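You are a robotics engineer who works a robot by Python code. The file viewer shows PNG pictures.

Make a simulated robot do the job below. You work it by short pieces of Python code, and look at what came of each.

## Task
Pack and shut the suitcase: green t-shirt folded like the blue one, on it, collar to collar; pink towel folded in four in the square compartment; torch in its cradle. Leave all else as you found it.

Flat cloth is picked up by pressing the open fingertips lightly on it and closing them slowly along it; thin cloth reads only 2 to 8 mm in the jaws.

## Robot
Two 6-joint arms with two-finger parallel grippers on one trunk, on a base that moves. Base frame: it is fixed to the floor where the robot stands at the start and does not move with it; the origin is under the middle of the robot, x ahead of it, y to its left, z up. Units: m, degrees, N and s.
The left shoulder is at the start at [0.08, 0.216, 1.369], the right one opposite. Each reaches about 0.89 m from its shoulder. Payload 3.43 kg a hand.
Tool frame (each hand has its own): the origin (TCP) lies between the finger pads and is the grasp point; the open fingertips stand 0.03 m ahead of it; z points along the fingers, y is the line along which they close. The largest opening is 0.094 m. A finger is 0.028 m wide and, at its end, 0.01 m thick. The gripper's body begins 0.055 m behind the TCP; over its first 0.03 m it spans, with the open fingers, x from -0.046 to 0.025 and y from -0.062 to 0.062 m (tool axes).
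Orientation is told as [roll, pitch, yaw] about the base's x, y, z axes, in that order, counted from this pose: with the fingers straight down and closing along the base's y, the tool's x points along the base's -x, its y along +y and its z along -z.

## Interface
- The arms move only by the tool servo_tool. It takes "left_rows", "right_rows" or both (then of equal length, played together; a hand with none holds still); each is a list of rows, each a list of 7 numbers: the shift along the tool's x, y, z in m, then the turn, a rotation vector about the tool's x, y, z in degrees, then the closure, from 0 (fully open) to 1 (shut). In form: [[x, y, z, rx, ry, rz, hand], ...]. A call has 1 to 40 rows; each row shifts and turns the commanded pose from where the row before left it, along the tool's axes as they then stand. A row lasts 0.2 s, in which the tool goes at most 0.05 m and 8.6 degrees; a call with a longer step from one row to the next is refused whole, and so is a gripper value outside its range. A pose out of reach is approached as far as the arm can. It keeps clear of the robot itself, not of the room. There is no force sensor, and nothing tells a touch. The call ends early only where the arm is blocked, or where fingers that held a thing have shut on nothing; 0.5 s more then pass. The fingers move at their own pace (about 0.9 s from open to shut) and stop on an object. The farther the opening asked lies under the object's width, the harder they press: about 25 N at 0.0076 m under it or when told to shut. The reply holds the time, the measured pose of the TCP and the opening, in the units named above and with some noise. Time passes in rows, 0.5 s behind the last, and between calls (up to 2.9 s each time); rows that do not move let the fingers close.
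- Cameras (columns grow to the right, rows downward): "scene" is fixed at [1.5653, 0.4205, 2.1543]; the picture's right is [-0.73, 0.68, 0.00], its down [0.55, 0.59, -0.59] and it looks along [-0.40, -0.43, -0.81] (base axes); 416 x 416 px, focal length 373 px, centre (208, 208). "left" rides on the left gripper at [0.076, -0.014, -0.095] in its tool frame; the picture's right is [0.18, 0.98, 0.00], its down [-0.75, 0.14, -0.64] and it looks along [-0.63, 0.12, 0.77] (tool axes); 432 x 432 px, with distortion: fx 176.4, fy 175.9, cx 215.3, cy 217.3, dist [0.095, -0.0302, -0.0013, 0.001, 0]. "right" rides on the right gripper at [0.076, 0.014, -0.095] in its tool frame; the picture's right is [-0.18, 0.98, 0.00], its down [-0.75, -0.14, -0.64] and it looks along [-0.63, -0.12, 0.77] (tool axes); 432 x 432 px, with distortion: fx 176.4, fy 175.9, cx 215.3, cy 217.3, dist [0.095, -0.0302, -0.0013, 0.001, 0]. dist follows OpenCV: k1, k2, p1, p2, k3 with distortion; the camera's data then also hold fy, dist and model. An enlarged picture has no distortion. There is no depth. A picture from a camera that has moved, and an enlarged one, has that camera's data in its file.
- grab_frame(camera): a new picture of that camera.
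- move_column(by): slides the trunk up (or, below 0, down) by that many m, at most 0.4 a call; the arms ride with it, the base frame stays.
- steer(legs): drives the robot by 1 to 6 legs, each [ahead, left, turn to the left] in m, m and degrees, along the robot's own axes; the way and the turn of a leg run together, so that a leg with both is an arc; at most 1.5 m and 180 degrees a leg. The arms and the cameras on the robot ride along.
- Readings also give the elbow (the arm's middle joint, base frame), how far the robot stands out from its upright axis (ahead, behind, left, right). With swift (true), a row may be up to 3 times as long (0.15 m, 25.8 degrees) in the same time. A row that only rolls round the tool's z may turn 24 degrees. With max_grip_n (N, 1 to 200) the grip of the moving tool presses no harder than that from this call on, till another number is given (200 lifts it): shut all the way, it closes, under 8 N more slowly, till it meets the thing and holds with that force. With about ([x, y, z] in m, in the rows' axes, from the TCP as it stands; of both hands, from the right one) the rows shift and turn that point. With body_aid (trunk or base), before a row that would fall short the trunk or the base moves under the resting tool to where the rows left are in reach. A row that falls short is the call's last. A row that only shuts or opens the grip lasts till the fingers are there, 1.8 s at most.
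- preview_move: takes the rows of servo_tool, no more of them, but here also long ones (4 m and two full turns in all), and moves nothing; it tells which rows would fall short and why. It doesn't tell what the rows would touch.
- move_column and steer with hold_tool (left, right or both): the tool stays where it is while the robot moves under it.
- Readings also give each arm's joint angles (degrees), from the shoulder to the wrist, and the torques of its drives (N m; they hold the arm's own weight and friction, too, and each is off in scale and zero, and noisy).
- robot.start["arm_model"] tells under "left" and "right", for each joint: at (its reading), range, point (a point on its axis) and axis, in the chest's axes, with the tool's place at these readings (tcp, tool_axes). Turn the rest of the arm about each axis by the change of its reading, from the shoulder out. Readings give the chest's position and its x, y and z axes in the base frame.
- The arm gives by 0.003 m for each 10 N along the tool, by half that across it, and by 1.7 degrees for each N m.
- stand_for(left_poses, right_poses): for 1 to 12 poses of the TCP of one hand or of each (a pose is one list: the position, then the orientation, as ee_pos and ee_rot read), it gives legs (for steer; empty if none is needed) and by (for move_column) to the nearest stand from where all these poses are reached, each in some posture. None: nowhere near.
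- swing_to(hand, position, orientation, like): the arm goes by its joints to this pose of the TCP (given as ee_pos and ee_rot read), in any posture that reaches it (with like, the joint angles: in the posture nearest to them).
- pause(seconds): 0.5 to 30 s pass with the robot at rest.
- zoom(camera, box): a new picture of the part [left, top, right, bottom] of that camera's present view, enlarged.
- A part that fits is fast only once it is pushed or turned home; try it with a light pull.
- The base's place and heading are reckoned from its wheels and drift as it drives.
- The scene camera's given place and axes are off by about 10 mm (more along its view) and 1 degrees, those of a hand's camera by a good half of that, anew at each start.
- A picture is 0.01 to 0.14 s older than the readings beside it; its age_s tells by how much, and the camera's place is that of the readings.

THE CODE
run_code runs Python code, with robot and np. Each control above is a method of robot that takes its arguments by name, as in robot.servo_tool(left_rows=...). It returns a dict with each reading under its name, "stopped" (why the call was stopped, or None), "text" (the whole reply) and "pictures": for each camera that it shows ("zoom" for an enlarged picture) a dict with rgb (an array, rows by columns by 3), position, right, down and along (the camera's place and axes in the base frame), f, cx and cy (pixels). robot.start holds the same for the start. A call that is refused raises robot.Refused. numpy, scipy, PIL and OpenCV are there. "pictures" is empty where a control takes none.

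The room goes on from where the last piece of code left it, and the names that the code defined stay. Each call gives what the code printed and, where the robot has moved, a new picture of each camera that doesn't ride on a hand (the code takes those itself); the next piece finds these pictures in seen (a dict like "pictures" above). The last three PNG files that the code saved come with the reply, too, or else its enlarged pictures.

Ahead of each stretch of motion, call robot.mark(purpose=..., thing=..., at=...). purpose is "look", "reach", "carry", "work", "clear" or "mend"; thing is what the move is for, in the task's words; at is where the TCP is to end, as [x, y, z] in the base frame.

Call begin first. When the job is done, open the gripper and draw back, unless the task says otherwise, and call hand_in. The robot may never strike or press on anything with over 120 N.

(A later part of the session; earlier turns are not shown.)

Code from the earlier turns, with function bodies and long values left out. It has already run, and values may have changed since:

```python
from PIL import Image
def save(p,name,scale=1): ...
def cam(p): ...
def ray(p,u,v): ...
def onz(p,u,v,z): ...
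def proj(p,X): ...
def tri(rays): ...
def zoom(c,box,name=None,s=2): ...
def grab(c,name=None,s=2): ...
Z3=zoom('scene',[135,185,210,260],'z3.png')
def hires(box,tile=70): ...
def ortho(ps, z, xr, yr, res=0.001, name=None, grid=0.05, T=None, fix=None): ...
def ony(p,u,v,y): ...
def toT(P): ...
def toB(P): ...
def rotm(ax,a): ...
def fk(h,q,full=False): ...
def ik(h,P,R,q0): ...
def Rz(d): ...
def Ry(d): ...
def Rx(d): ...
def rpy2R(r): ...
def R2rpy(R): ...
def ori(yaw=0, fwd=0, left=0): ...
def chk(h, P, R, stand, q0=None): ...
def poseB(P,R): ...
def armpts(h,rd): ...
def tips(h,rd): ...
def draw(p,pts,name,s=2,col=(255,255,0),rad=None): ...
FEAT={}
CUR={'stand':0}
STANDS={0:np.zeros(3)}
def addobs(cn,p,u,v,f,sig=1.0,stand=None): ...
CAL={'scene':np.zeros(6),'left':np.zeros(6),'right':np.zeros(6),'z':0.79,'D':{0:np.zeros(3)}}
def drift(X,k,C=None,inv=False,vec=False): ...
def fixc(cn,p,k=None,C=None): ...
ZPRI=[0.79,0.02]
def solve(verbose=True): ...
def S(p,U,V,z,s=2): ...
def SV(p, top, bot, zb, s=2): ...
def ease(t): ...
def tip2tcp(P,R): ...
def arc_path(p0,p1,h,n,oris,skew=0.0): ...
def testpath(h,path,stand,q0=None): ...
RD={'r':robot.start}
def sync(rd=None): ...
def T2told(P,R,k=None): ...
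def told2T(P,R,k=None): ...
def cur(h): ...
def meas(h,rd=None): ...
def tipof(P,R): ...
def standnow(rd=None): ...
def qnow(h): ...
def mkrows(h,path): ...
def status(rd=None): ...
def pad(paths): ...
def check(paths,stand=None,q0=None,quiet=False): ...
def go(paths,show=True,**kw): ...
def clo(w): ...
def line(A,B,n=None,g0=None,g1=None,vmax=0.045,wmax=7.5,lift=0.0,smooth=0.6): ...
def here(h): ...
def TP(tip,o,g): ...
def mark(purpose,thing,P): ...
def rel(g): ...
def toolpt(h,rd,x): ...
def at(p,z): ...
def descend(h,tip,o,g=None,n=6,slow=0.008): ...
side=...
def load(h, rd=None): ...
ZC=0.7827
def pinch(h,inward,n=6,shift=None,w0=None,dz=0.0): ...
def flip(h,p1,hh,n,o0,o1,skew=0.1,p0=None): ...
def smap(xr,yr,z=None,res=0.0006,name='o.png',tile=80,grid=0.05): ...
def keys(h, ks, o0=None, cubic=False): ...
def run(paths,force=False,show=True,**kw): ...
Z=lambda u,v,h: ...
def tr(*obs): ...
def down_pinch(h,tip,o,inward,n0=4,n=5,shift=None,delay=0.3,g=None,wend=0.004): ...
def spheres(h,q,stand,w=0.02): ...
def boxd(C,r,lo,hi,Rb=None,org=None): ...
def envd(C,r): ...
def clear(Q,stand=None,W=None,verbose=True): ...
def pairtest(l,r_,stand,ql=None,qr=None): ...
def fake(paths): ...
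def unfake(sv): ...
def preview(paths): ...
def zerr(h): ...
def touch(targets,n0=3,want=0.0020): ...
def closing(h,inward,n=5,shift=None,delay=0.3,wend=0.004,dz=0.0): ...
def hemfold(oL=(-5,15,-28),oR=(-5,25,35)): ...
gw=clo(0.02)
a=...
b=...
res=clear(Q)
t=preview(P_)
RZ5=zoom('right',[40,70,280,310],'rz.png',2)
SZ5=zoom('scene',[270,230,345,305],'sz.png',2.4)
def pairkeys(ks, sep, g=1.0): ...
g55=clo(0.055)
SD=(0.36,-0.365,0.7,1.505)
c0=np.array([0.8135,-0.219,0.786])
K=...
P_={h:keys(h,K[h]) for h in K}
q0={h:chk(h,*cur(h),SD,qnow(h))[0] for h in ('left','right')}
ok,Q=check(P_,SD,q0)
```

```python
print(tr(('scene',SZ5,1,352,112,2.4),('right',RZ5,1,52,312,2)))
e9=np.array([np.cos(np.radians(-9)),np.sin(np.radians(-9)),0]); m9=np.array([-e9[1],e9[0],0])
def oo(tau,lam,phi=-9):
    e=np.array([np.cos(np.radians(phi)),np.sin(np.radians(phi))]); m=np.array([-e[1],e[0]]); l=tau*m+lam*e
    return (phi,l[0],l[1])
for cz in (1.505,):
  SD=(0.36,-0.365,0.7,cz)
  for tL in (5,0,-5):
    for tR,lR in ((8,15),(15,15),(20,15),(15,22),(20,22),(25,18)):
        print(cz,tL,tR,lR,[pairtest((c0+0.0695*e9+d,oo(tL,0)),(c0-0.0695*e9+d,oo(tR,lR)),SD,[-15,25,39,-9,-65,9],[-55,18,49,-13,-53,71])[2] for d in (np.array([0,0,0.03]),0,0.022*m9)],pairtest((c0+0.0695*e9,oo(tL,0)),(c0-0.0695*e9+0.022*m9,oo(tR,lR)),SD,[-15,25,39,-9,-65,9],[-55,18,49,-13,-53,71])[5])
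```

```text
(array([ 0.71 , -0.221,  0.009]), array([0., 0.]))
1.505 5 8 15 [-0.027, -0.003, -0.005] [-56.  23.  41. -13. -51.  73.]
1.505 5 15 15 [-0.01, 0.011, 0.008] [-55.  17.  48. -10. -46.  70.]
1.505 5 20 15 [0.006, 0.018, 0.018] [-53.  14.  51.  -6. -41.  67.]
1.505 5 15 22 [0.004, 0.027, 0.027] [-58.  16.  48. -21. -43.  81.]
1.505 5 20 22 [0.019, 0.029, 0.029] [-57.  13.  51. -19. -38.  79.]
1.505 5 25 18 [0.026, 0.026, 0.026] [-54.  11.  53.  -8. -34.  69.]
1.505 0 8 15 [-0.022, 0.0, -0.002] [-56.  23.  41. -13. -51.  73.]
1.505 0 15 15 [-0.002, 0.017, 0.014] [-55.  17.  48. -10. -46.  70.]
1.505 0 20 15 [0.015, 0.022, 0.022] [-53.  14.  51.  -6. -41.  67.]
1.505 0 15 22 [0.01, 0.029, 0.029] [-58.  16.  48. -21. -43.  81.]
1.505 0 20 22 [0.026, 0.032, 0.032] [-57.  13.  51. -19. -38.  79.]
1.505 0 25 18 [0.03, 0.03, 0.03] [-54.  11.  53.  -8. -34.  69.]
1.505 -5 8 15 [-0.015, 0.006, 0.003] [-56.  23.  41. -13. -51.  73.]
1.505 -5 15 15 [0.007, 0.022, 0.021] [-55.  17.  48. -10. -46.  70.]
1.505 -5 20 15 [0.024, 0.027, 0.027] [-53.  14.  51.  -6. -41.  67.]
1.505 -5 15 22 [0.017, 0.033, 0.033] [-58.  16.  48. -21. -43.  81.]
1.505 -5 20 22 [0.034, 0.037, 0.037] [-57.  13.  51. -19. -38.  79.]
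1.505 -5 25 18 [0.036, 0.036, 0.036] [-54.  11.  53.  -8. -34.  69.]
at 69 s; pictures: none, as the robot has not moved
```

```python
def pairkeys(ks,g=1.0):
    # ks: (row, centre tip xyz, phi, tauL, tauR, lamL, lamR, sep[, closure])
    out={'left':[],'right':[]}
    for k in ks:
        row,c,phi,tL,tR,lL,lR,sp_=k[:8]
        e=np.array([np.cos(np.radians(phi)),np.sin(np.radians(phi)),0])
        for h,s,tau,lam in (('left',1,tL,-lL),('right',-1,tR,lR)):
            out[h].append((row,np.array(c)+s*sp_/2*e,oo(tau,lam,phi),k[8] if len(k)>8 else g))
    return out
g45=clo(0.045)
fL=np.array([0.882,-0.232,0.7855]); fR=np.array([0.746,-0.2065,0.7955]); oLf=oo(4,0); oRf=oo(20,15)
def approach():
    a=keys('left',[(7,fL+[0.01,0.03,0.075],oo(-14,0),g45),(11,fL+[0,0,0.04],oo(-4,0),g45)])
    b=keys('right',[(7,fR+[0,-0.005,0.055],oo(30,17),g55),(11,fR+[0,-0.002,0.035],oo(25,16),g55)])
    return {'left':a,'right':b}
def sink():
    a=keys('left',[(4,fL+[0,0,0.007],oLf,g45),(6,fL,oLf,g45)]); b=keys('right',[(4,fR+[0,0,0.004],oRf,g55),(6,fR,oRf,g55)])
    return {'left':a,'right':b}
def shut(): return {'left':closing('left',m9,n=6,wend=0.01,dz=0.001),'right':closing('right',m9,n=6,wend=0.012,shift=0.02,dz=-0.007)}
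def lift():
    K=pairkeys([(4,Z(0.82,-0.20,0.07),-3,-14,28,0,18,0.139),(10,Z(0.83,-0.25,0.17),26,-20,10,2,22,0.139),(16,Z(0.85,-0.32,0.27),62,-30,-20,8,17,0.139),(22,Z(0.88,-0.40,0.325),90,-42,-42,12,12,0.139)])
    return {h:keys(h,K[h]) for h in K}
def chain(*fs):
    sv=None; tot={}
    for f in fs:
        p=pad(f()); s=fake(p); sv=sv or s
        for h in p: tot.setdefault(h,[]).extend(p[h])
    unfake(sv); return tot
P_=chain(approach,sink,shut,lift)
ok,Q=check(P_,SD,q0); clear(Q,SD)
for i in range(0,len(Q['left']),2): print(i,clear({h:Q[h][i:i+1] for h in Q},SD,verbose=False)['arms'][0],Q['left'][i].round(0),Q['right'][i].round(0))
```

```text
left 47 ikerr 0.0002 at 15 qmin [-26.  -1.  40.  -7. -94. -29.] qmax [ 20.  24. 123.  23. -65. 114.] dq 9.4 step 0.029 6.7
right 47 ikerr 0.0002 at 14 qmin [-53.  -6.  52.  -9. -94. -76.] qmax [-12.  14. 128.  12. -42.  67.] dq 9.6 step 0.026 7.7
clear {'arms': (0.012, 16)}
0 0.106 [ 20.  21.  63.  23. -85. -29.] [-51.   5.  78.  12. -45.  52.]
2 0.107 [ 14.  19.  64.  20. -85. -24.] [-50.   3.  79.   9. -45.  54.]
4 0.095 [  6.  19.  63.  17. -85. -17.] [-49.   1.  80.   5. -44.  56.]
6 0.075 [ -0.  20.  61.  14. -83. -11.] [-49.   0.  78.   1. -44.  59.]
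8 0.049 [ -6.  19.  59.   8. -79.  -6.] [-50.   3.  74.  -1. -46.  61.]
10 0.028 [ -9.  19.  56.   4. -76.  -2.] [-51.   4.  72.  -2. -47.  61.]
12 0.02 [-11.  21.  52.   0. -72.   2.] [-51.   7.  67.  -4. -47.  63.]
14 0.014 [-13.  23.  44.  -4. -67.   5.] [-52.   9.  61.  -5. -46.  64.]
16 0.012 [-13.  24.  40.  -4. -65.   6.] [-52.  10.  60.  -5. -45.  64.]
18 0.014 [-13.  24.  41.  -4. -65.   5.] [-52.  11.  57.  -5. -44.  65.]
20 0.015 [-12.  24.  41.  -4. -65.   4.] [-53.  13.  54.  -6. -43.  66.]
22 0.016 [-11.  24.  41.  -4. -65.   3.] [-53.  14.  52.  -6. -42.  67.]
24 0.016 [-11.  24.  41.  -4. -65.   3.] [-53.  14.  52.  -6. -42.  67.]
26 0.029 [ -6.  20.  52.   5. -72.  -3.] [-52.   9.  63.  -2. -43.  60.]
28 0.053 [ -0.  18.  62.  14. -81.  -6.] [-49.   3.  76.   3. -46.  52.]
30 0.053 [  0.  16.  70.  16. -86.   2.] [-47.   1.  85.   4. -55.  42.]
32 0.05 [  0.  14.  79.  18. -90.  14.] [-43.  -1.  95.   5. -67.  29.]
34 0.048 [ -0.  11.  88.  19. -92.  27.] [-40.  -1. 103.   4. -77.  14.]
36 0.043 [ -1.   9.  97.  20. -94.  41.] [-37.  -1. 109.   0. -86.   0.]
38 0.038 [ -2.   6. 106.  20. -94.  57.] [-36.  -1. 115.  -6. -93. -16.]
40 0.04 [ -5.   3. 113.  19. -91.  71.] [-32.  -1. 120.  -9. -94. -32.]
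42 0.042 [-12.   0. 119.  12. -86.  88.] [-25.  -3. 125.  -7. -90. -50.]
44 0.041 [-21.  -1. 123.  -0. -81. 106.] [-17.  -5. 127.  -2. -82. -68.]
46 0.042 [-26.  -1. 123.  -7. -79. 114.] [-12.  -6. 128.   2. -78. -76.]
at 69 s; pictures: none, as the robot has not moved
```

```python
oLf=oo(1,0); oRf=oo(20,17); fR[2]=0.796; fL[2]=0.7865
mark('reach','green t-shirt',fL+[0,0,0.03])
print(RD['r']['trunk travel left (down, up)'])
rd=robot.move_column(by=0.122,hold_tool='both'); RD['r']=rd; sync(); status()
def safe(P_,minarm=0.012,minenv=0.005):
    ok,Q=check(P_); P2=pad(P_)
    res=clear(Q,W={h:[max(0.01,(1-p[2])*0.094) for p in P2[h]] for h in P2}); t=preview(P_) if len(next(iter(P2.values())))<=40 else preview({h:p[:40] for h,p in P2.items()})
    good=ok and t.startswith('every') and res['arms'][0]>minarm and min(v[0] for k,v in res.items() if k!='arms')>minenv
    if not good: print('NOT SAFE')
    return good
P_=approach()
if safe(P_):
    run(P_,show=False); status()
    LA=grab('left');RA=grab('right');side([LA,RA],'i.png')
    b=ortho([fixc('right',RA)],ZC+.012,(0.66,0.86),(-0.32,-0.12),0.0003,'b.png',0.02,T=toB)
    a=ortho([fixc('left',LA)],ZC+.012,(0.76,0.96),(-0.32,-0.12),0.0003,'a.png',0.02,T=toB)
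```

```text
[-0.711, 0.129]
left tip [ 0.9093 -0.0593  0.8908] err mm [0. 0. 0.] deg [0. 0. 0.] w 0.0198 q [ 21.  20.  64.  24. -86. -30.] tq [-0.49 15.16  6.85  0.37 -0.12 -0.17]
right tip [ 0.7394 -0.1398  0.8914] err mm [0. 0. 0.] deg [0. 0. 0.] w 0.0201 q [-51.   6.  78.  13. -46.  52.] tq [ 0.43 10.72  7.77  0.04  0.54 -0.18]
stand [ 0.36  -0.365  0.704  1.501] clock 71.6 stopped None
left 11 ikerr 0.0001 at 10 qmin [ -9.  19.  58.   4. -86. -29.] qmax [ 20.  20.  65.  23. -77.  -1.] dq 4.2 step 0.029 3.3
right 11 ikerr 0.0002 at 5 qmin [-51.   0.  73.  -2. -47.  52.] qmax [-49.   5.  81.  12. -45.  62.] dq 2.2 step 0.016 1.9
clear {'arms': (0.029, 10)}
every row is in reach
left tip [ 0.8818 -0.2328  0.8272] err mm [-0.2 -0.9  0.7] deg [ 0.2 -0.  -0. ] w 0.0447 q [-10.  19.  58.   4. -77.  -1.] tq [-0.13 14.56  6.85  0.14 -0.05 -0.32]
right tip [ 0.7458 -0.2089  0.8316] err mm [-0.3 -0.4  0.5] deg [-0.1 -0.2  0. ] w 0.0552 q [-51.   4.  74.  -2. -48.  62.] tq [ 0.76 10.25  7.57 -0.07  0.49 -0.27]
stand [ 0.36  -0.365  0.704  1.501] clock 74.3 stopped None
at 74 s; pictures: scene, i.png, b.png, a.png
```

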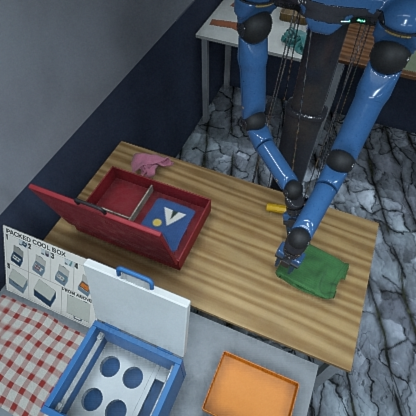

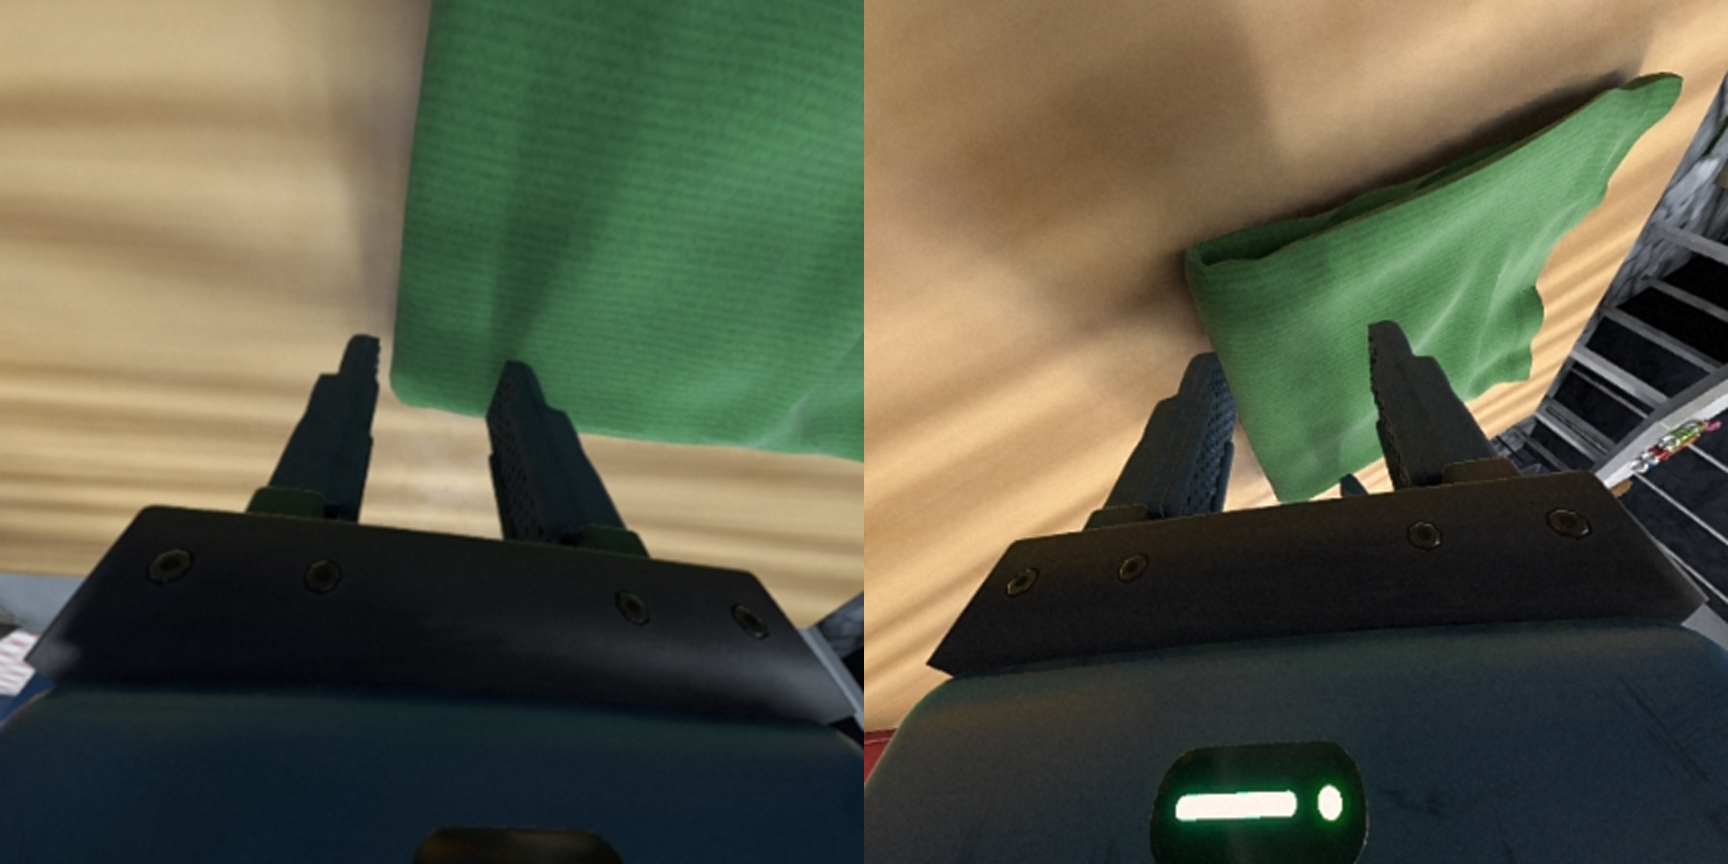

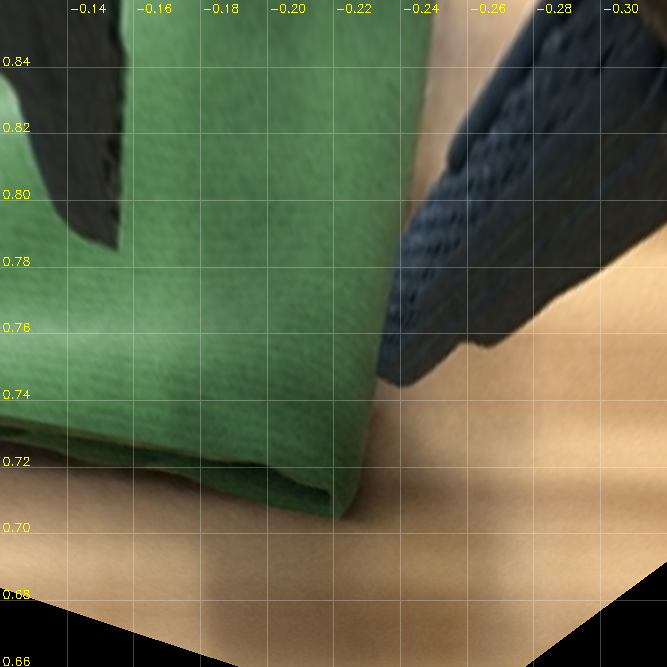

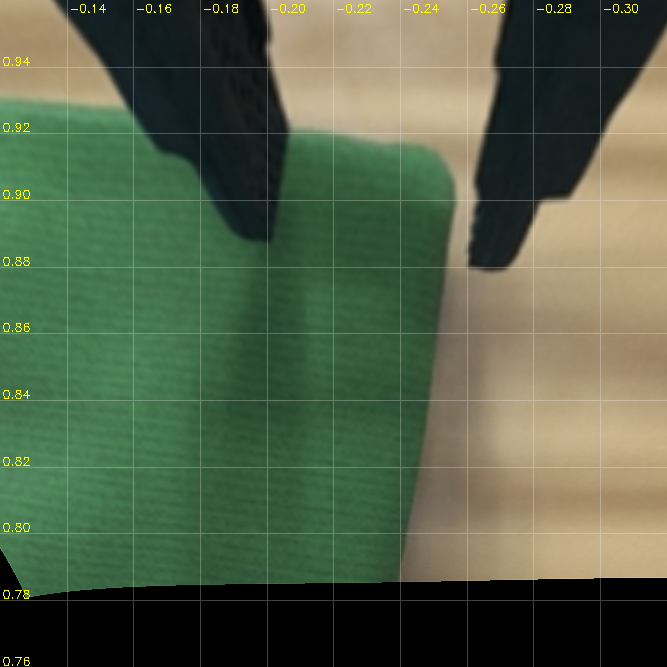

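```python
fL=fL-0.004*m9; fR=fR-0.004*m9
P_=sink()
if safe(P_):
    run(P_,show=False); status()
    if max(zerr('left'),zerr('right'))<0.005:
        P_=shut()
        if safe(P_):
            go(P_)
            side([zoom('left',[110,60,330,280]),zoom('right',[110,60,330,280])],'h.png')
            SZ5=zoom('scene',[265,225,355,315],'sz.png',2.4)
```

```text
left 6 ikerr 0.0002 at 4 qmin [-12.  19.  43.  -1. -76.  -1.] qmax [-10.  23.  57.   3. -66.   3.] dq 4.0 step 0.011 1.7
right 6 ikerr 0.0002 at 3 qmin [-53.   4.  62.  -8. -47.  62.] qmax [-51.   8.  72.  -3. -45.  67.] dq 3.4 step 0.01 1.7
clear {'arms': (0.018, 5)}
every row is in reach
left tip [ 0.8814 -0.2362  0.7885] err mm [ 0.1 -0.5  2. ] deg [ 0.3  0.2 -0. ] w 0.0447 q [-12.  23.  44.  -1. -67.   3.] tq [-0.86 14.78  4.88 -0.02  0.13 -0.14]
right tip [ 0.7441 -0.2112  0.7968] err mm [-1.4 -0.7  0.8] deg [-0.1 -0.3 -0.1] w 0.0552 q [-53.   8.  63.  -8. -45.  67.] tq [ 0.72 11.08  7.09 -0.23  0.34 -0.22]
stand [ 0.36  -0.366  0.704  1.501] clock 75.7 stopped None
left 8 ikerr 0.0001 at 0 qmin [-12.  23.  43.  -1. -67.   1.] qmax [-10.  23.  44.  -1. -66.   3.] dq 0.5 step 0.004 0.0
right 8 ikerr 0.0001 at 0 qmin [-54.   9.  55.  -9. -45.  67.] qmax [-53.  13.  61.  -8. -42.  69.] dq 1.6 step 0.005 0.0
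clear {'arms': (0.018, 0)}
every row is in reach
left tip [ 0.8837 -0.219   0.7889] err mm [-0.4 -0.4  1.4] deg [ 0.1 -0.  -0. ] w 0.0084 q [-10.  23.  45.  -1. -67.   1.] tq [-0.35 14.55  5.53 -0.34  0.16 -0.24]
right tip [ 0.7484 -0.1903  0.7924] err mm [-0.3  0.2  3.3] deg [ 0.4 -0.4 -0.1] w 0.0078 q [-54.  12.  56. -10. -43.  70.] tq [ 0.19  8.97  4.8  -0.01 -0.05 -0.3 ]
stand [ 0.359 -0.366  0.704  1.501] clock 78.0 stopped None
at 78 s; pictures: scene, h.png, sz.png
```

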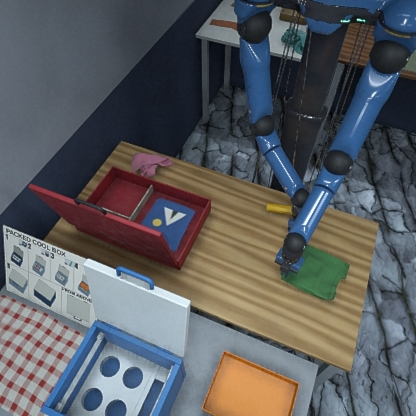

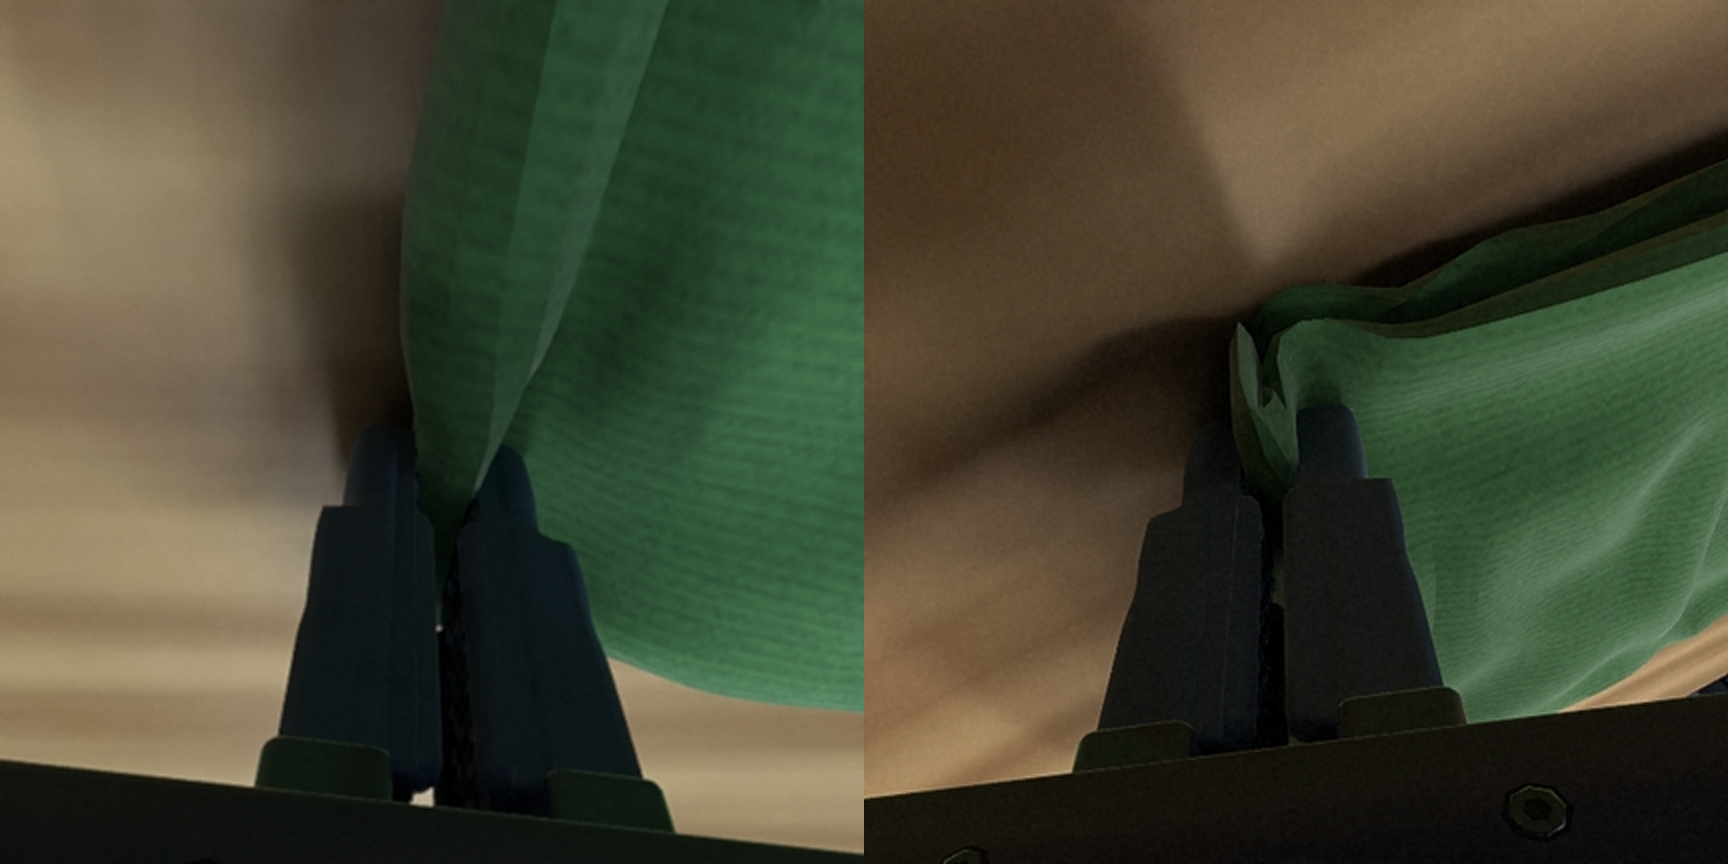

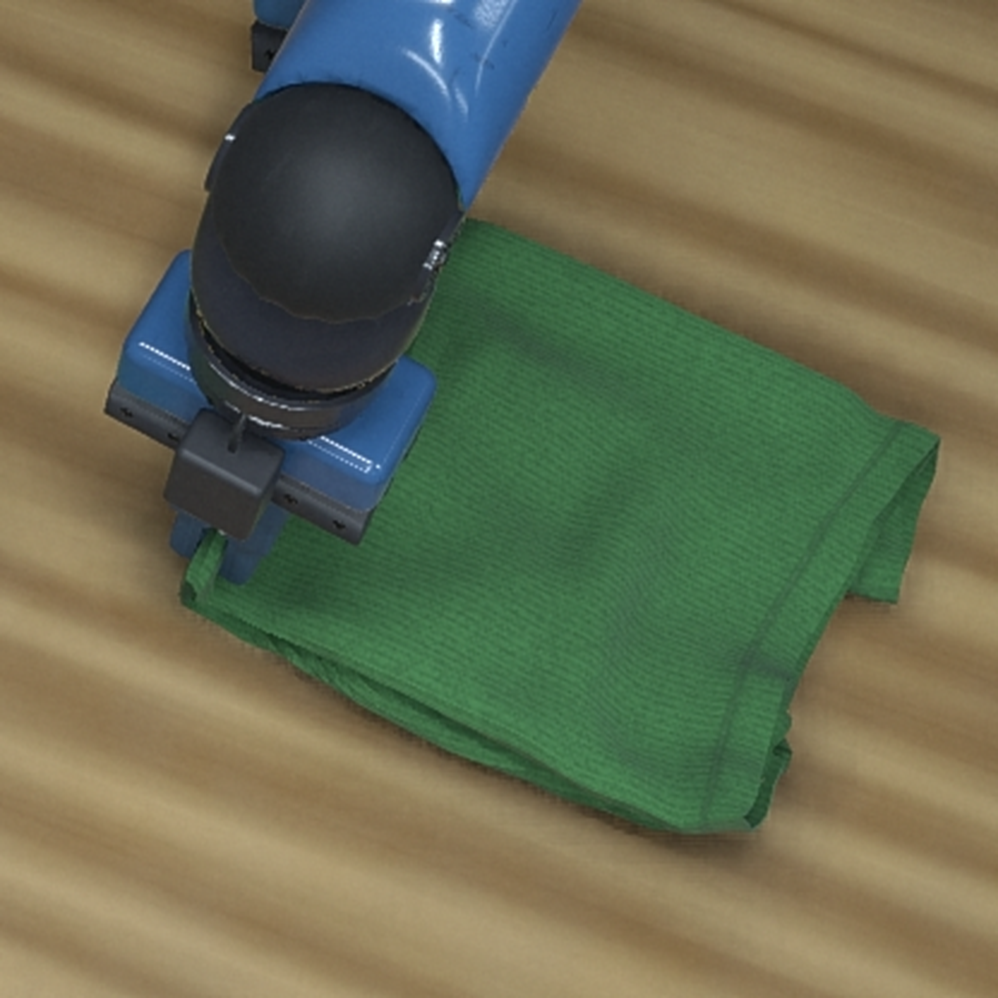

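```python
P_=lift()
mark('carry','green t-shirt',Z(0.80,-0.757,0.07))
if safe(P_):
    run(P_,show=False); status()
    SZ6=zoom('scene',[200,190,320,310],'sz.png',2.4)
    LA=grab('left');RA=grab('right');side([LA,RA],'i.png')
```

```text
left 22 ikerr 0.0 at 1 qmin [-26.  -1.  47.  -7. -95.  -6.] qmax [  1.  22. 124.  20. -69. 114.] dq 9.4 step 0.022 6.7
right 22 ikerr 0.0002 at 21 qmin [-53.  -5.  58.  -9. -95. -76.] qmax [-13.  11. 128.   5. -42.  67.] dq 9.6 step 0.026 7.7
clear {'arms': (0.023, 0)}
every row is in reach
left tip [ 0.8801 -0.3311  1.1081] err mm [ 0.2 -0.6  0.5] deg [-0.1  0.3  0. ] w 0.0078 q [-26.  -1. 124.  -6. -80. 114.] tq [-1.01 10.39  7.71 -0.3   0.82 -0.23]
right tip [ 0.8779 -0.4697  1.11  ] err mm [-2.1  0.   2.3] deg [-0.   0.1 -0.6] w 0.0072 q [-13.  -6. 129.   1. -80. -76.] tq [ 0.16  7.52  7.51 -0.34  0.81 -0.28]
stand [ 0.36  -0.365  0.704  1.501] clock 82.9 stopped None
at 84 s; pictures: scene, sz.png, i.png
```

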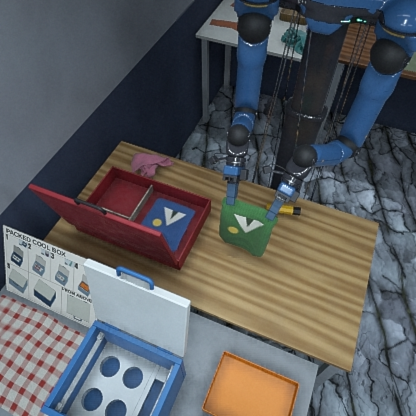

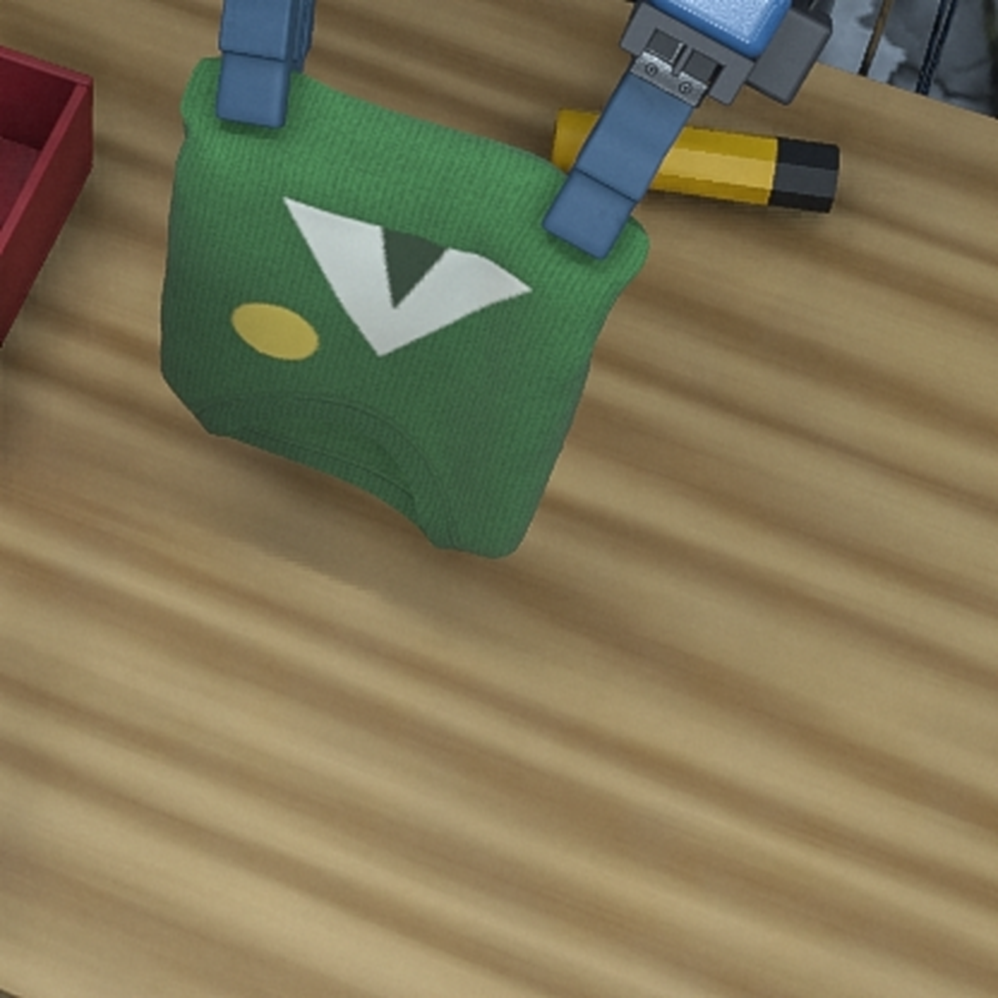

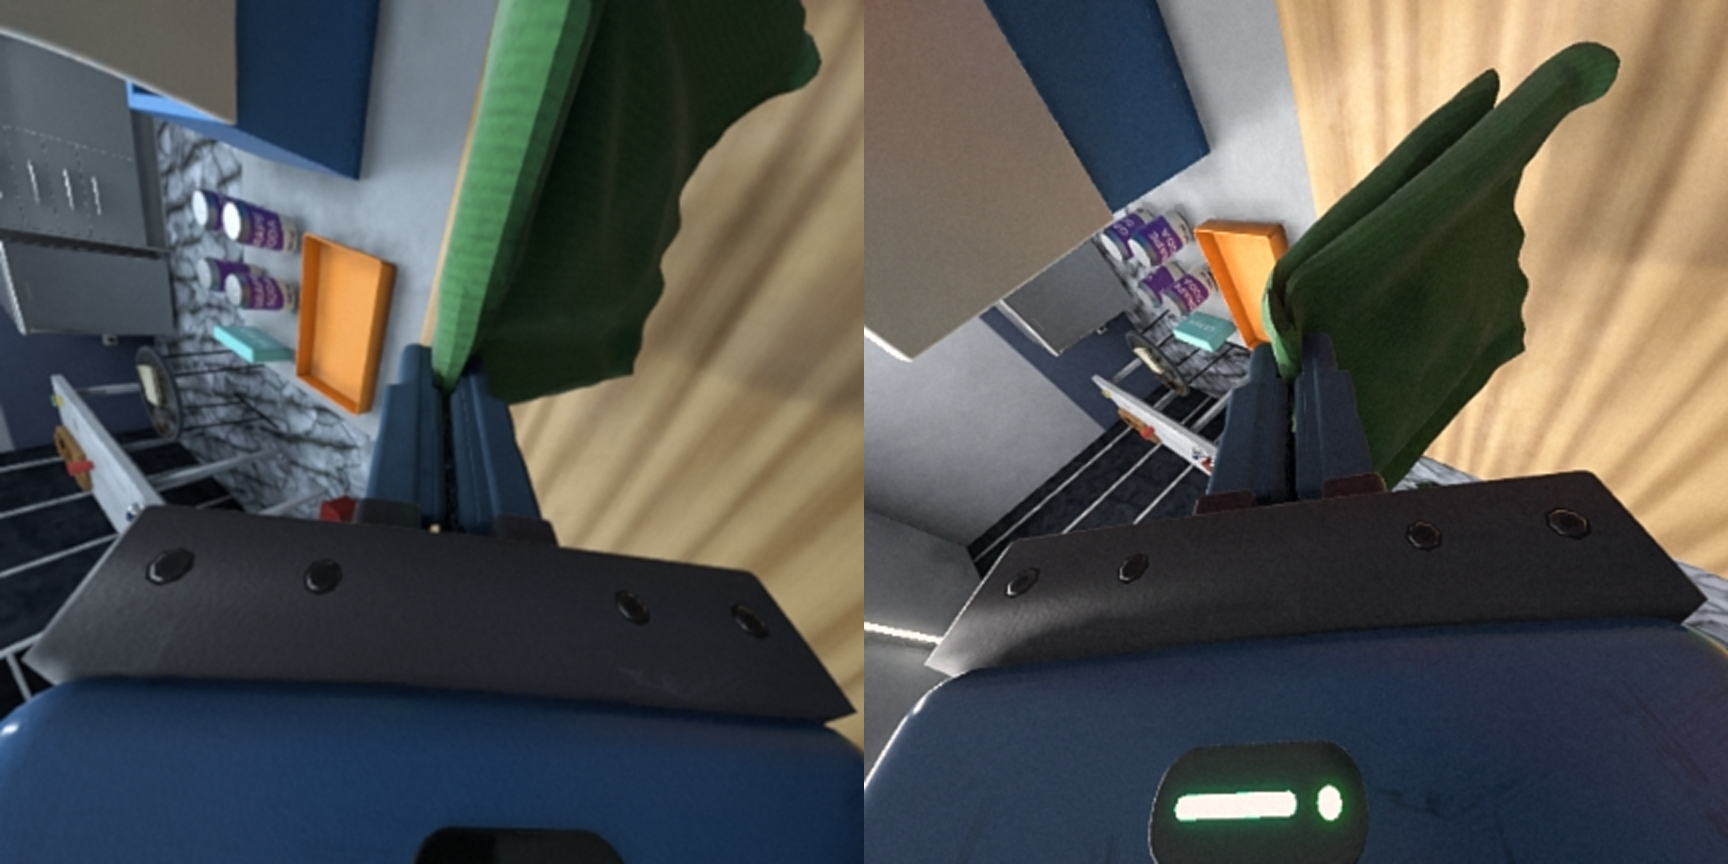

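```python
print('hem R',tr(('left',LA,1,815,62,2),('right',RA,1,752,66,2)))
print('hem L',tr(('left',LA,1,634,374,2),('right',RA,1,658,352,2)))
print('shoulder R',tr(('scene',SZ6,1,163,374,2.4),('right',RA,1,630,72,2)))
for nm,p in {'neckR':(213,433),'neckL':(440,548),'shL':(510,556),'apex':(380,356),'baseR':(283,197),'baseL':(531,290),'sun':(275,331)}.items():
    o,d=ray(fixc('scene',SZ6),p[0]/2.4,p[1]/2.4); o=toT(o); d=toT(d)
    print(nm,[(o+d*(u-o[0])/d[0]).round(3) for u in (0.89,0.905)])
BL=smap((0.68,1.06),(-0.94,-0.58),z=0.80,res=0.0004,tile=70,grid=0.02)
```

```text
hem R (array([ 0.842, -0.496,  0.128]), array([0.0001, 0.0001]))
hem L (array([ 0.844, -0.326,  0.123]), array([0.0013, 0.0013]))
shoulder R (array([ 0.894, -0.5  ,  0.131]), array([0.0007, 0.0007]))
neckR [array([ 0.89 , -0.474,  0.871]), array([ 0.905, -0.469,  0.898])]
neckL [array([ 0.89 , -0.357,  0.844]), array([ 0.905, -0.355,  0.872])]
shL [array([ 0.89 , -0.324,  0.861]), array([ 0.905, -0.323,  0.888])]
apex [array([ 0.89 , -0.4  ,  0.989]), array([ 0.905, -0.397,  1.014])]
baseR [array([ 0.89 , -0.452,  1.082]), array([ 0.905, -0.447,  1.105])]
baseL [array([ 0.89 , -0.342,  1.079]), array([ 0.905, -0.34 ,  1.101])]
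sun [array([ 0.89 , -0.449,  0.978]), array([ 0.905, -0.445,  1.003])]
at 84 s; pictures: o.png
```

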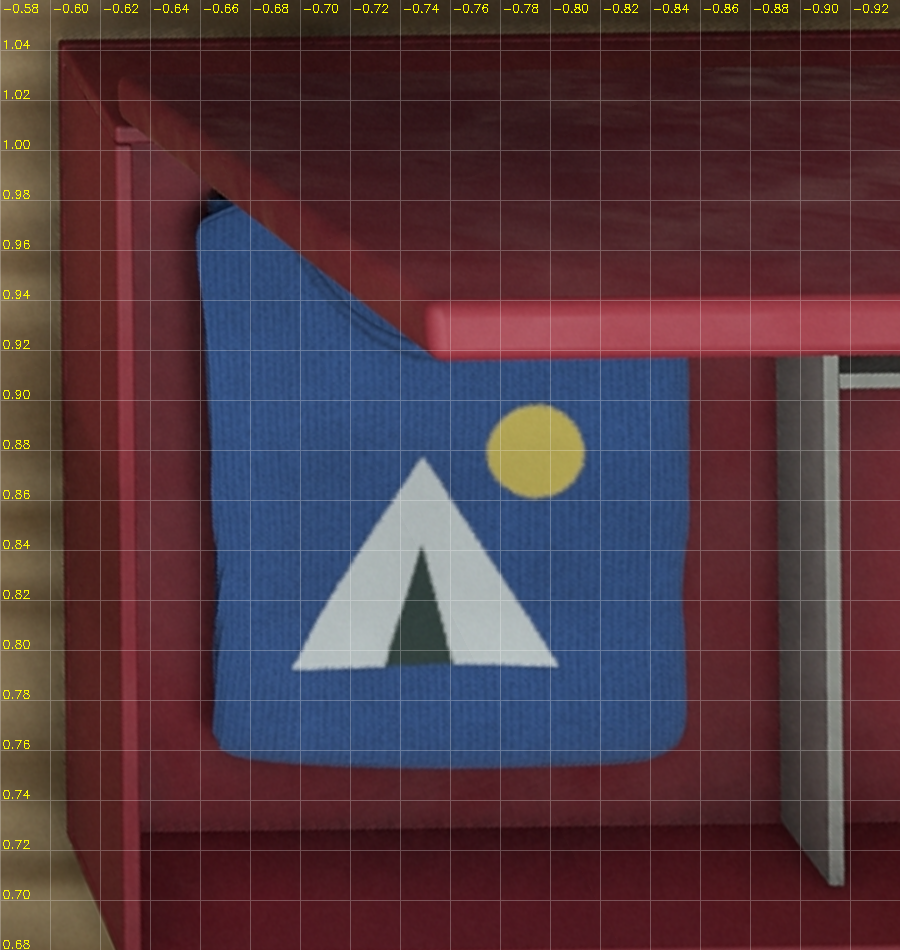

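```python
def newstand(rd):
    k=max(STANDS)+1; prev=CUR['stand']
    c=np.array([rd['robot x, y, heading'][0],rd['robot x, y, heading'][1],0])
    t=drift(c,prev)-c
    STANDS[k]=c; CAL['D'][k]=np.array([t[0],t[1],CAL['D'][prev][2]]); CUR['stand']=k; RD['r']=rd; sync()
rd=robot.steer(legs=[[-0.004,-0.34,0.0]]); newstand(rd); status()
rdB=rd
SZ7=zoom('scene',[140,150,240,250])
pts=[armpts(h,rd)[4] for h in ('left','right')]+[toolpt(h,rd,(0,-0.014,0.03)) for h in ('left','right')]
draw(fixc('scene',SZ7),[drift(p,CUR['stand']) for p in pts],'sz.png',2.4)
LB=grab('left');RB=grab('right')
box=[toB(p) for p in [(0.712,-0.613,0.862),(0.721,-1.103,0.862),(1.03,-0.607,0.864),(0.724,-0.9,0.828),(0.793,-0.697,0.805),(0.795,-0.802,0.805),(0.88,-0.749,0.805)]]
Image.fromarray(np.concatenate([draw(fixc('left',LB),box,None),draw(fixc('right',RB),box,None)],1)).save('i.png')
```

```text
left tip [ 0.8809 -0.6758  1.1082] err mm [0. 0. 0.] deg [0. 0. 0.] w 0.0078 q [-26.  -1. 124.  -6. -80. 114.] tq [-0.77  9.44  7.54 -0.31  0.84 -0.11]
right tip [ 0.8786 -0.8144  1.1099] err mm [0. 0. 0.] deg [0. 0. 0.] w 0.0072 q [-13.  -6. 129.   2. -80. -76.] tq [ 0.81  7.12  7.49 -0.11  0.82 -0.35]
stand [ 0.361 -0.708  0.445  1.501] clock 87.1 stopped None
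at 88 s; pictures: scene, sz.png, i.png
```

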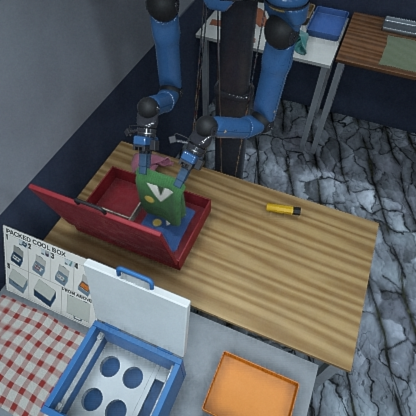

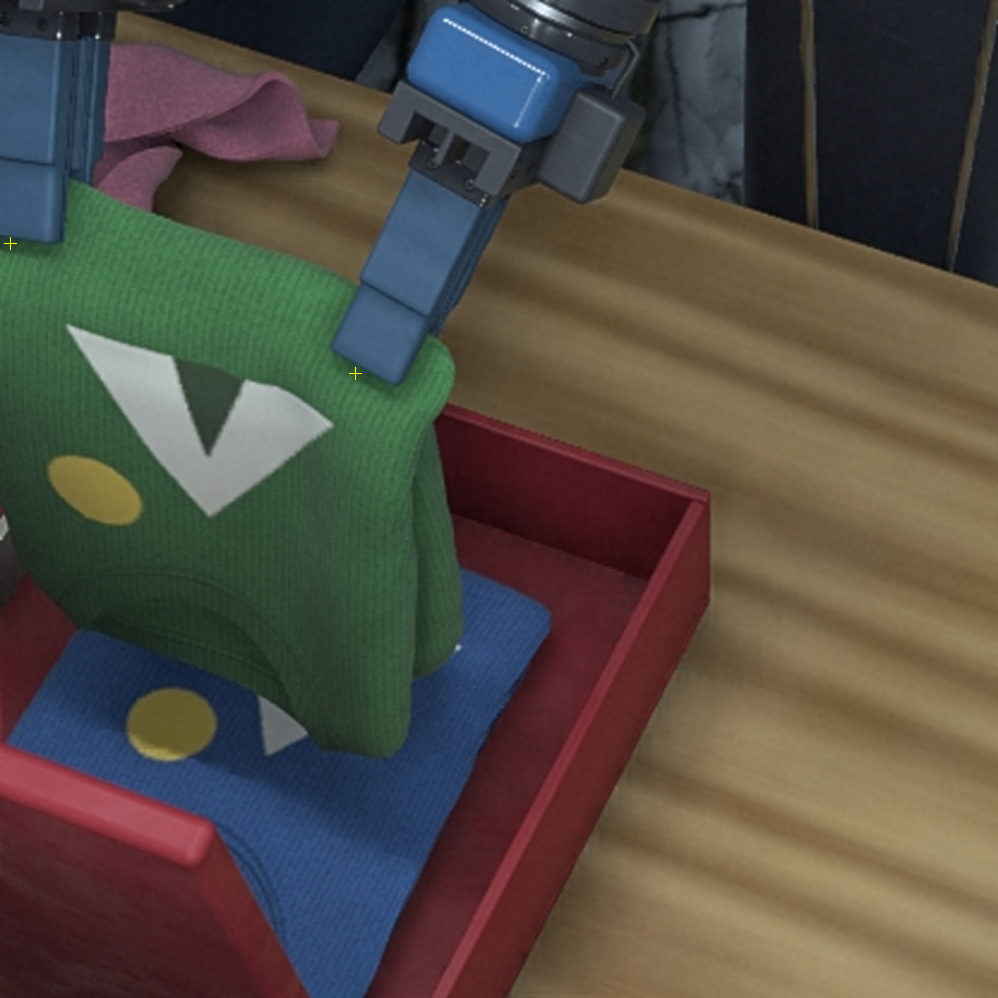

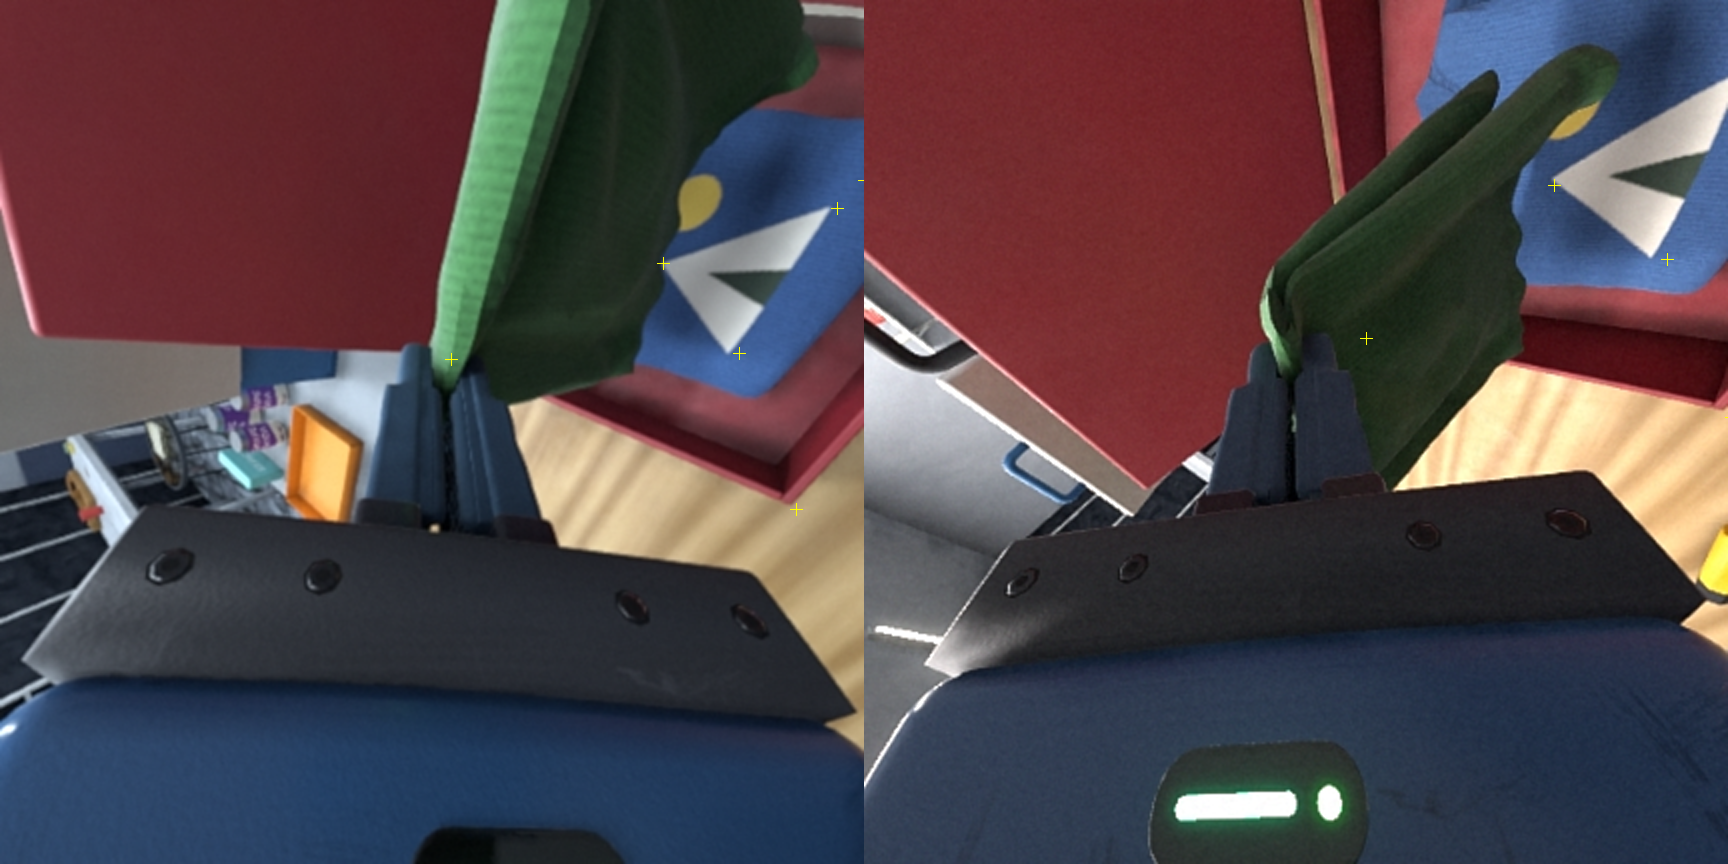

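```python
def newfeat(n,X,pl=None): FEAT[n]=[toB(X),pl]
for n,X,s_,l_,r_ in [('apex',(0.88,-0.749,0.805),(352,452),(663,263),(689,180)),('bL',(0.793,-0.697,0.805),(569,330),(729,353),(786,258)),('bR',(0.795,-0.802,0.805),(326,243),(831,206),None),('door',(0.84,-0.748,0.805),(396,382),(708,274),(746,177))]:
    newfeat(n,X); addobs('scene',Z3,s_[0]/2,s_[1]/2,n,1.0); addobs('left',LB,l_[0]/2,l_[1]/2,n,0.7)
    if r_: addobs('right',RB,r_[0]/2,r_[1]/2,n,0.7)
newfeat('cNL',(0.712,-0.613,0.862)); addobs('scene',SZ7,711/2.4,492/2.4,'cNL',1.0); addobs('left',LB,784/2,503/2,'cNL',1.0); addobs('right',RB,858/2,409/2,'cNL',1.5)
addobs('scene',SZ7,366/2.4,366/2.4,toolpt('left',rdB,(0,-0.012,0.03)),2.5)
ZPRI[:]=[0.7815,0.001]
solve()
for k in ('apex','bL','bR','door','cNL'): print(k,toT(FEAT[k][0]).round(4))
status()
ortho([fixc('right',RB)],0.808,(0.7,1.08),(-0.94,-0.58),0.0004,'o.png',0.02,T=toB);
RZ7=zoom('right',[240,0,400,160],'rz.png',2)
```

```text
scene [-0.8 -3.2  6.4] [-0.84  0.12  0.07]
left [-2.8 -0.7  7.6] [-0.22  0.06 -0.03]
right [-0.8  2.9  5.9] [-0.07  0.1   0.26]
z 0.7818 +- 0.0009 D {0: array([0., 0., 0.]), 1: array([-3.1,  0.1, -0.1]), 2: array([-7.9, -3.9,  0.1])}
big [('scene', 0, 'known', array([ 2.5, -2.4]))] rms 0.6
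apex [ 0.8764 -0.7495  0.7981]
bL [ 0.7947 -0.6955  0.804 ]
bR [ 0.7937 -0.804   0.8005]
door [ 0.8401 -0.7491  0.7968]
cNL [ 0.7119 -0.6133  0.8587]
left tip [ 0.8754 -0.6756  1.1082] err mm [0. 0. 0.] deg [0. 0. 0.] w 0.0078 q [-26.  -1. 124.  -6. -80. 114.] tq [-0.77  9.44  7.54 -0.31  0.84 -0.11]
right tip [ 0.8736 -0.8142  1.1099] err mm [0. 0. 0.] deg [0. 0. 0.] w 0.0072 q [-13.  -6. 129.   2. -80. -76.] tq [ 0.81  7.12  7.49 -0.11  0.82 -0.35]
stand [ 0.356 -0.71   0.628  1.501] clock 87.1 stopped None
at 88 s; pictures: o.png, rz.png
```

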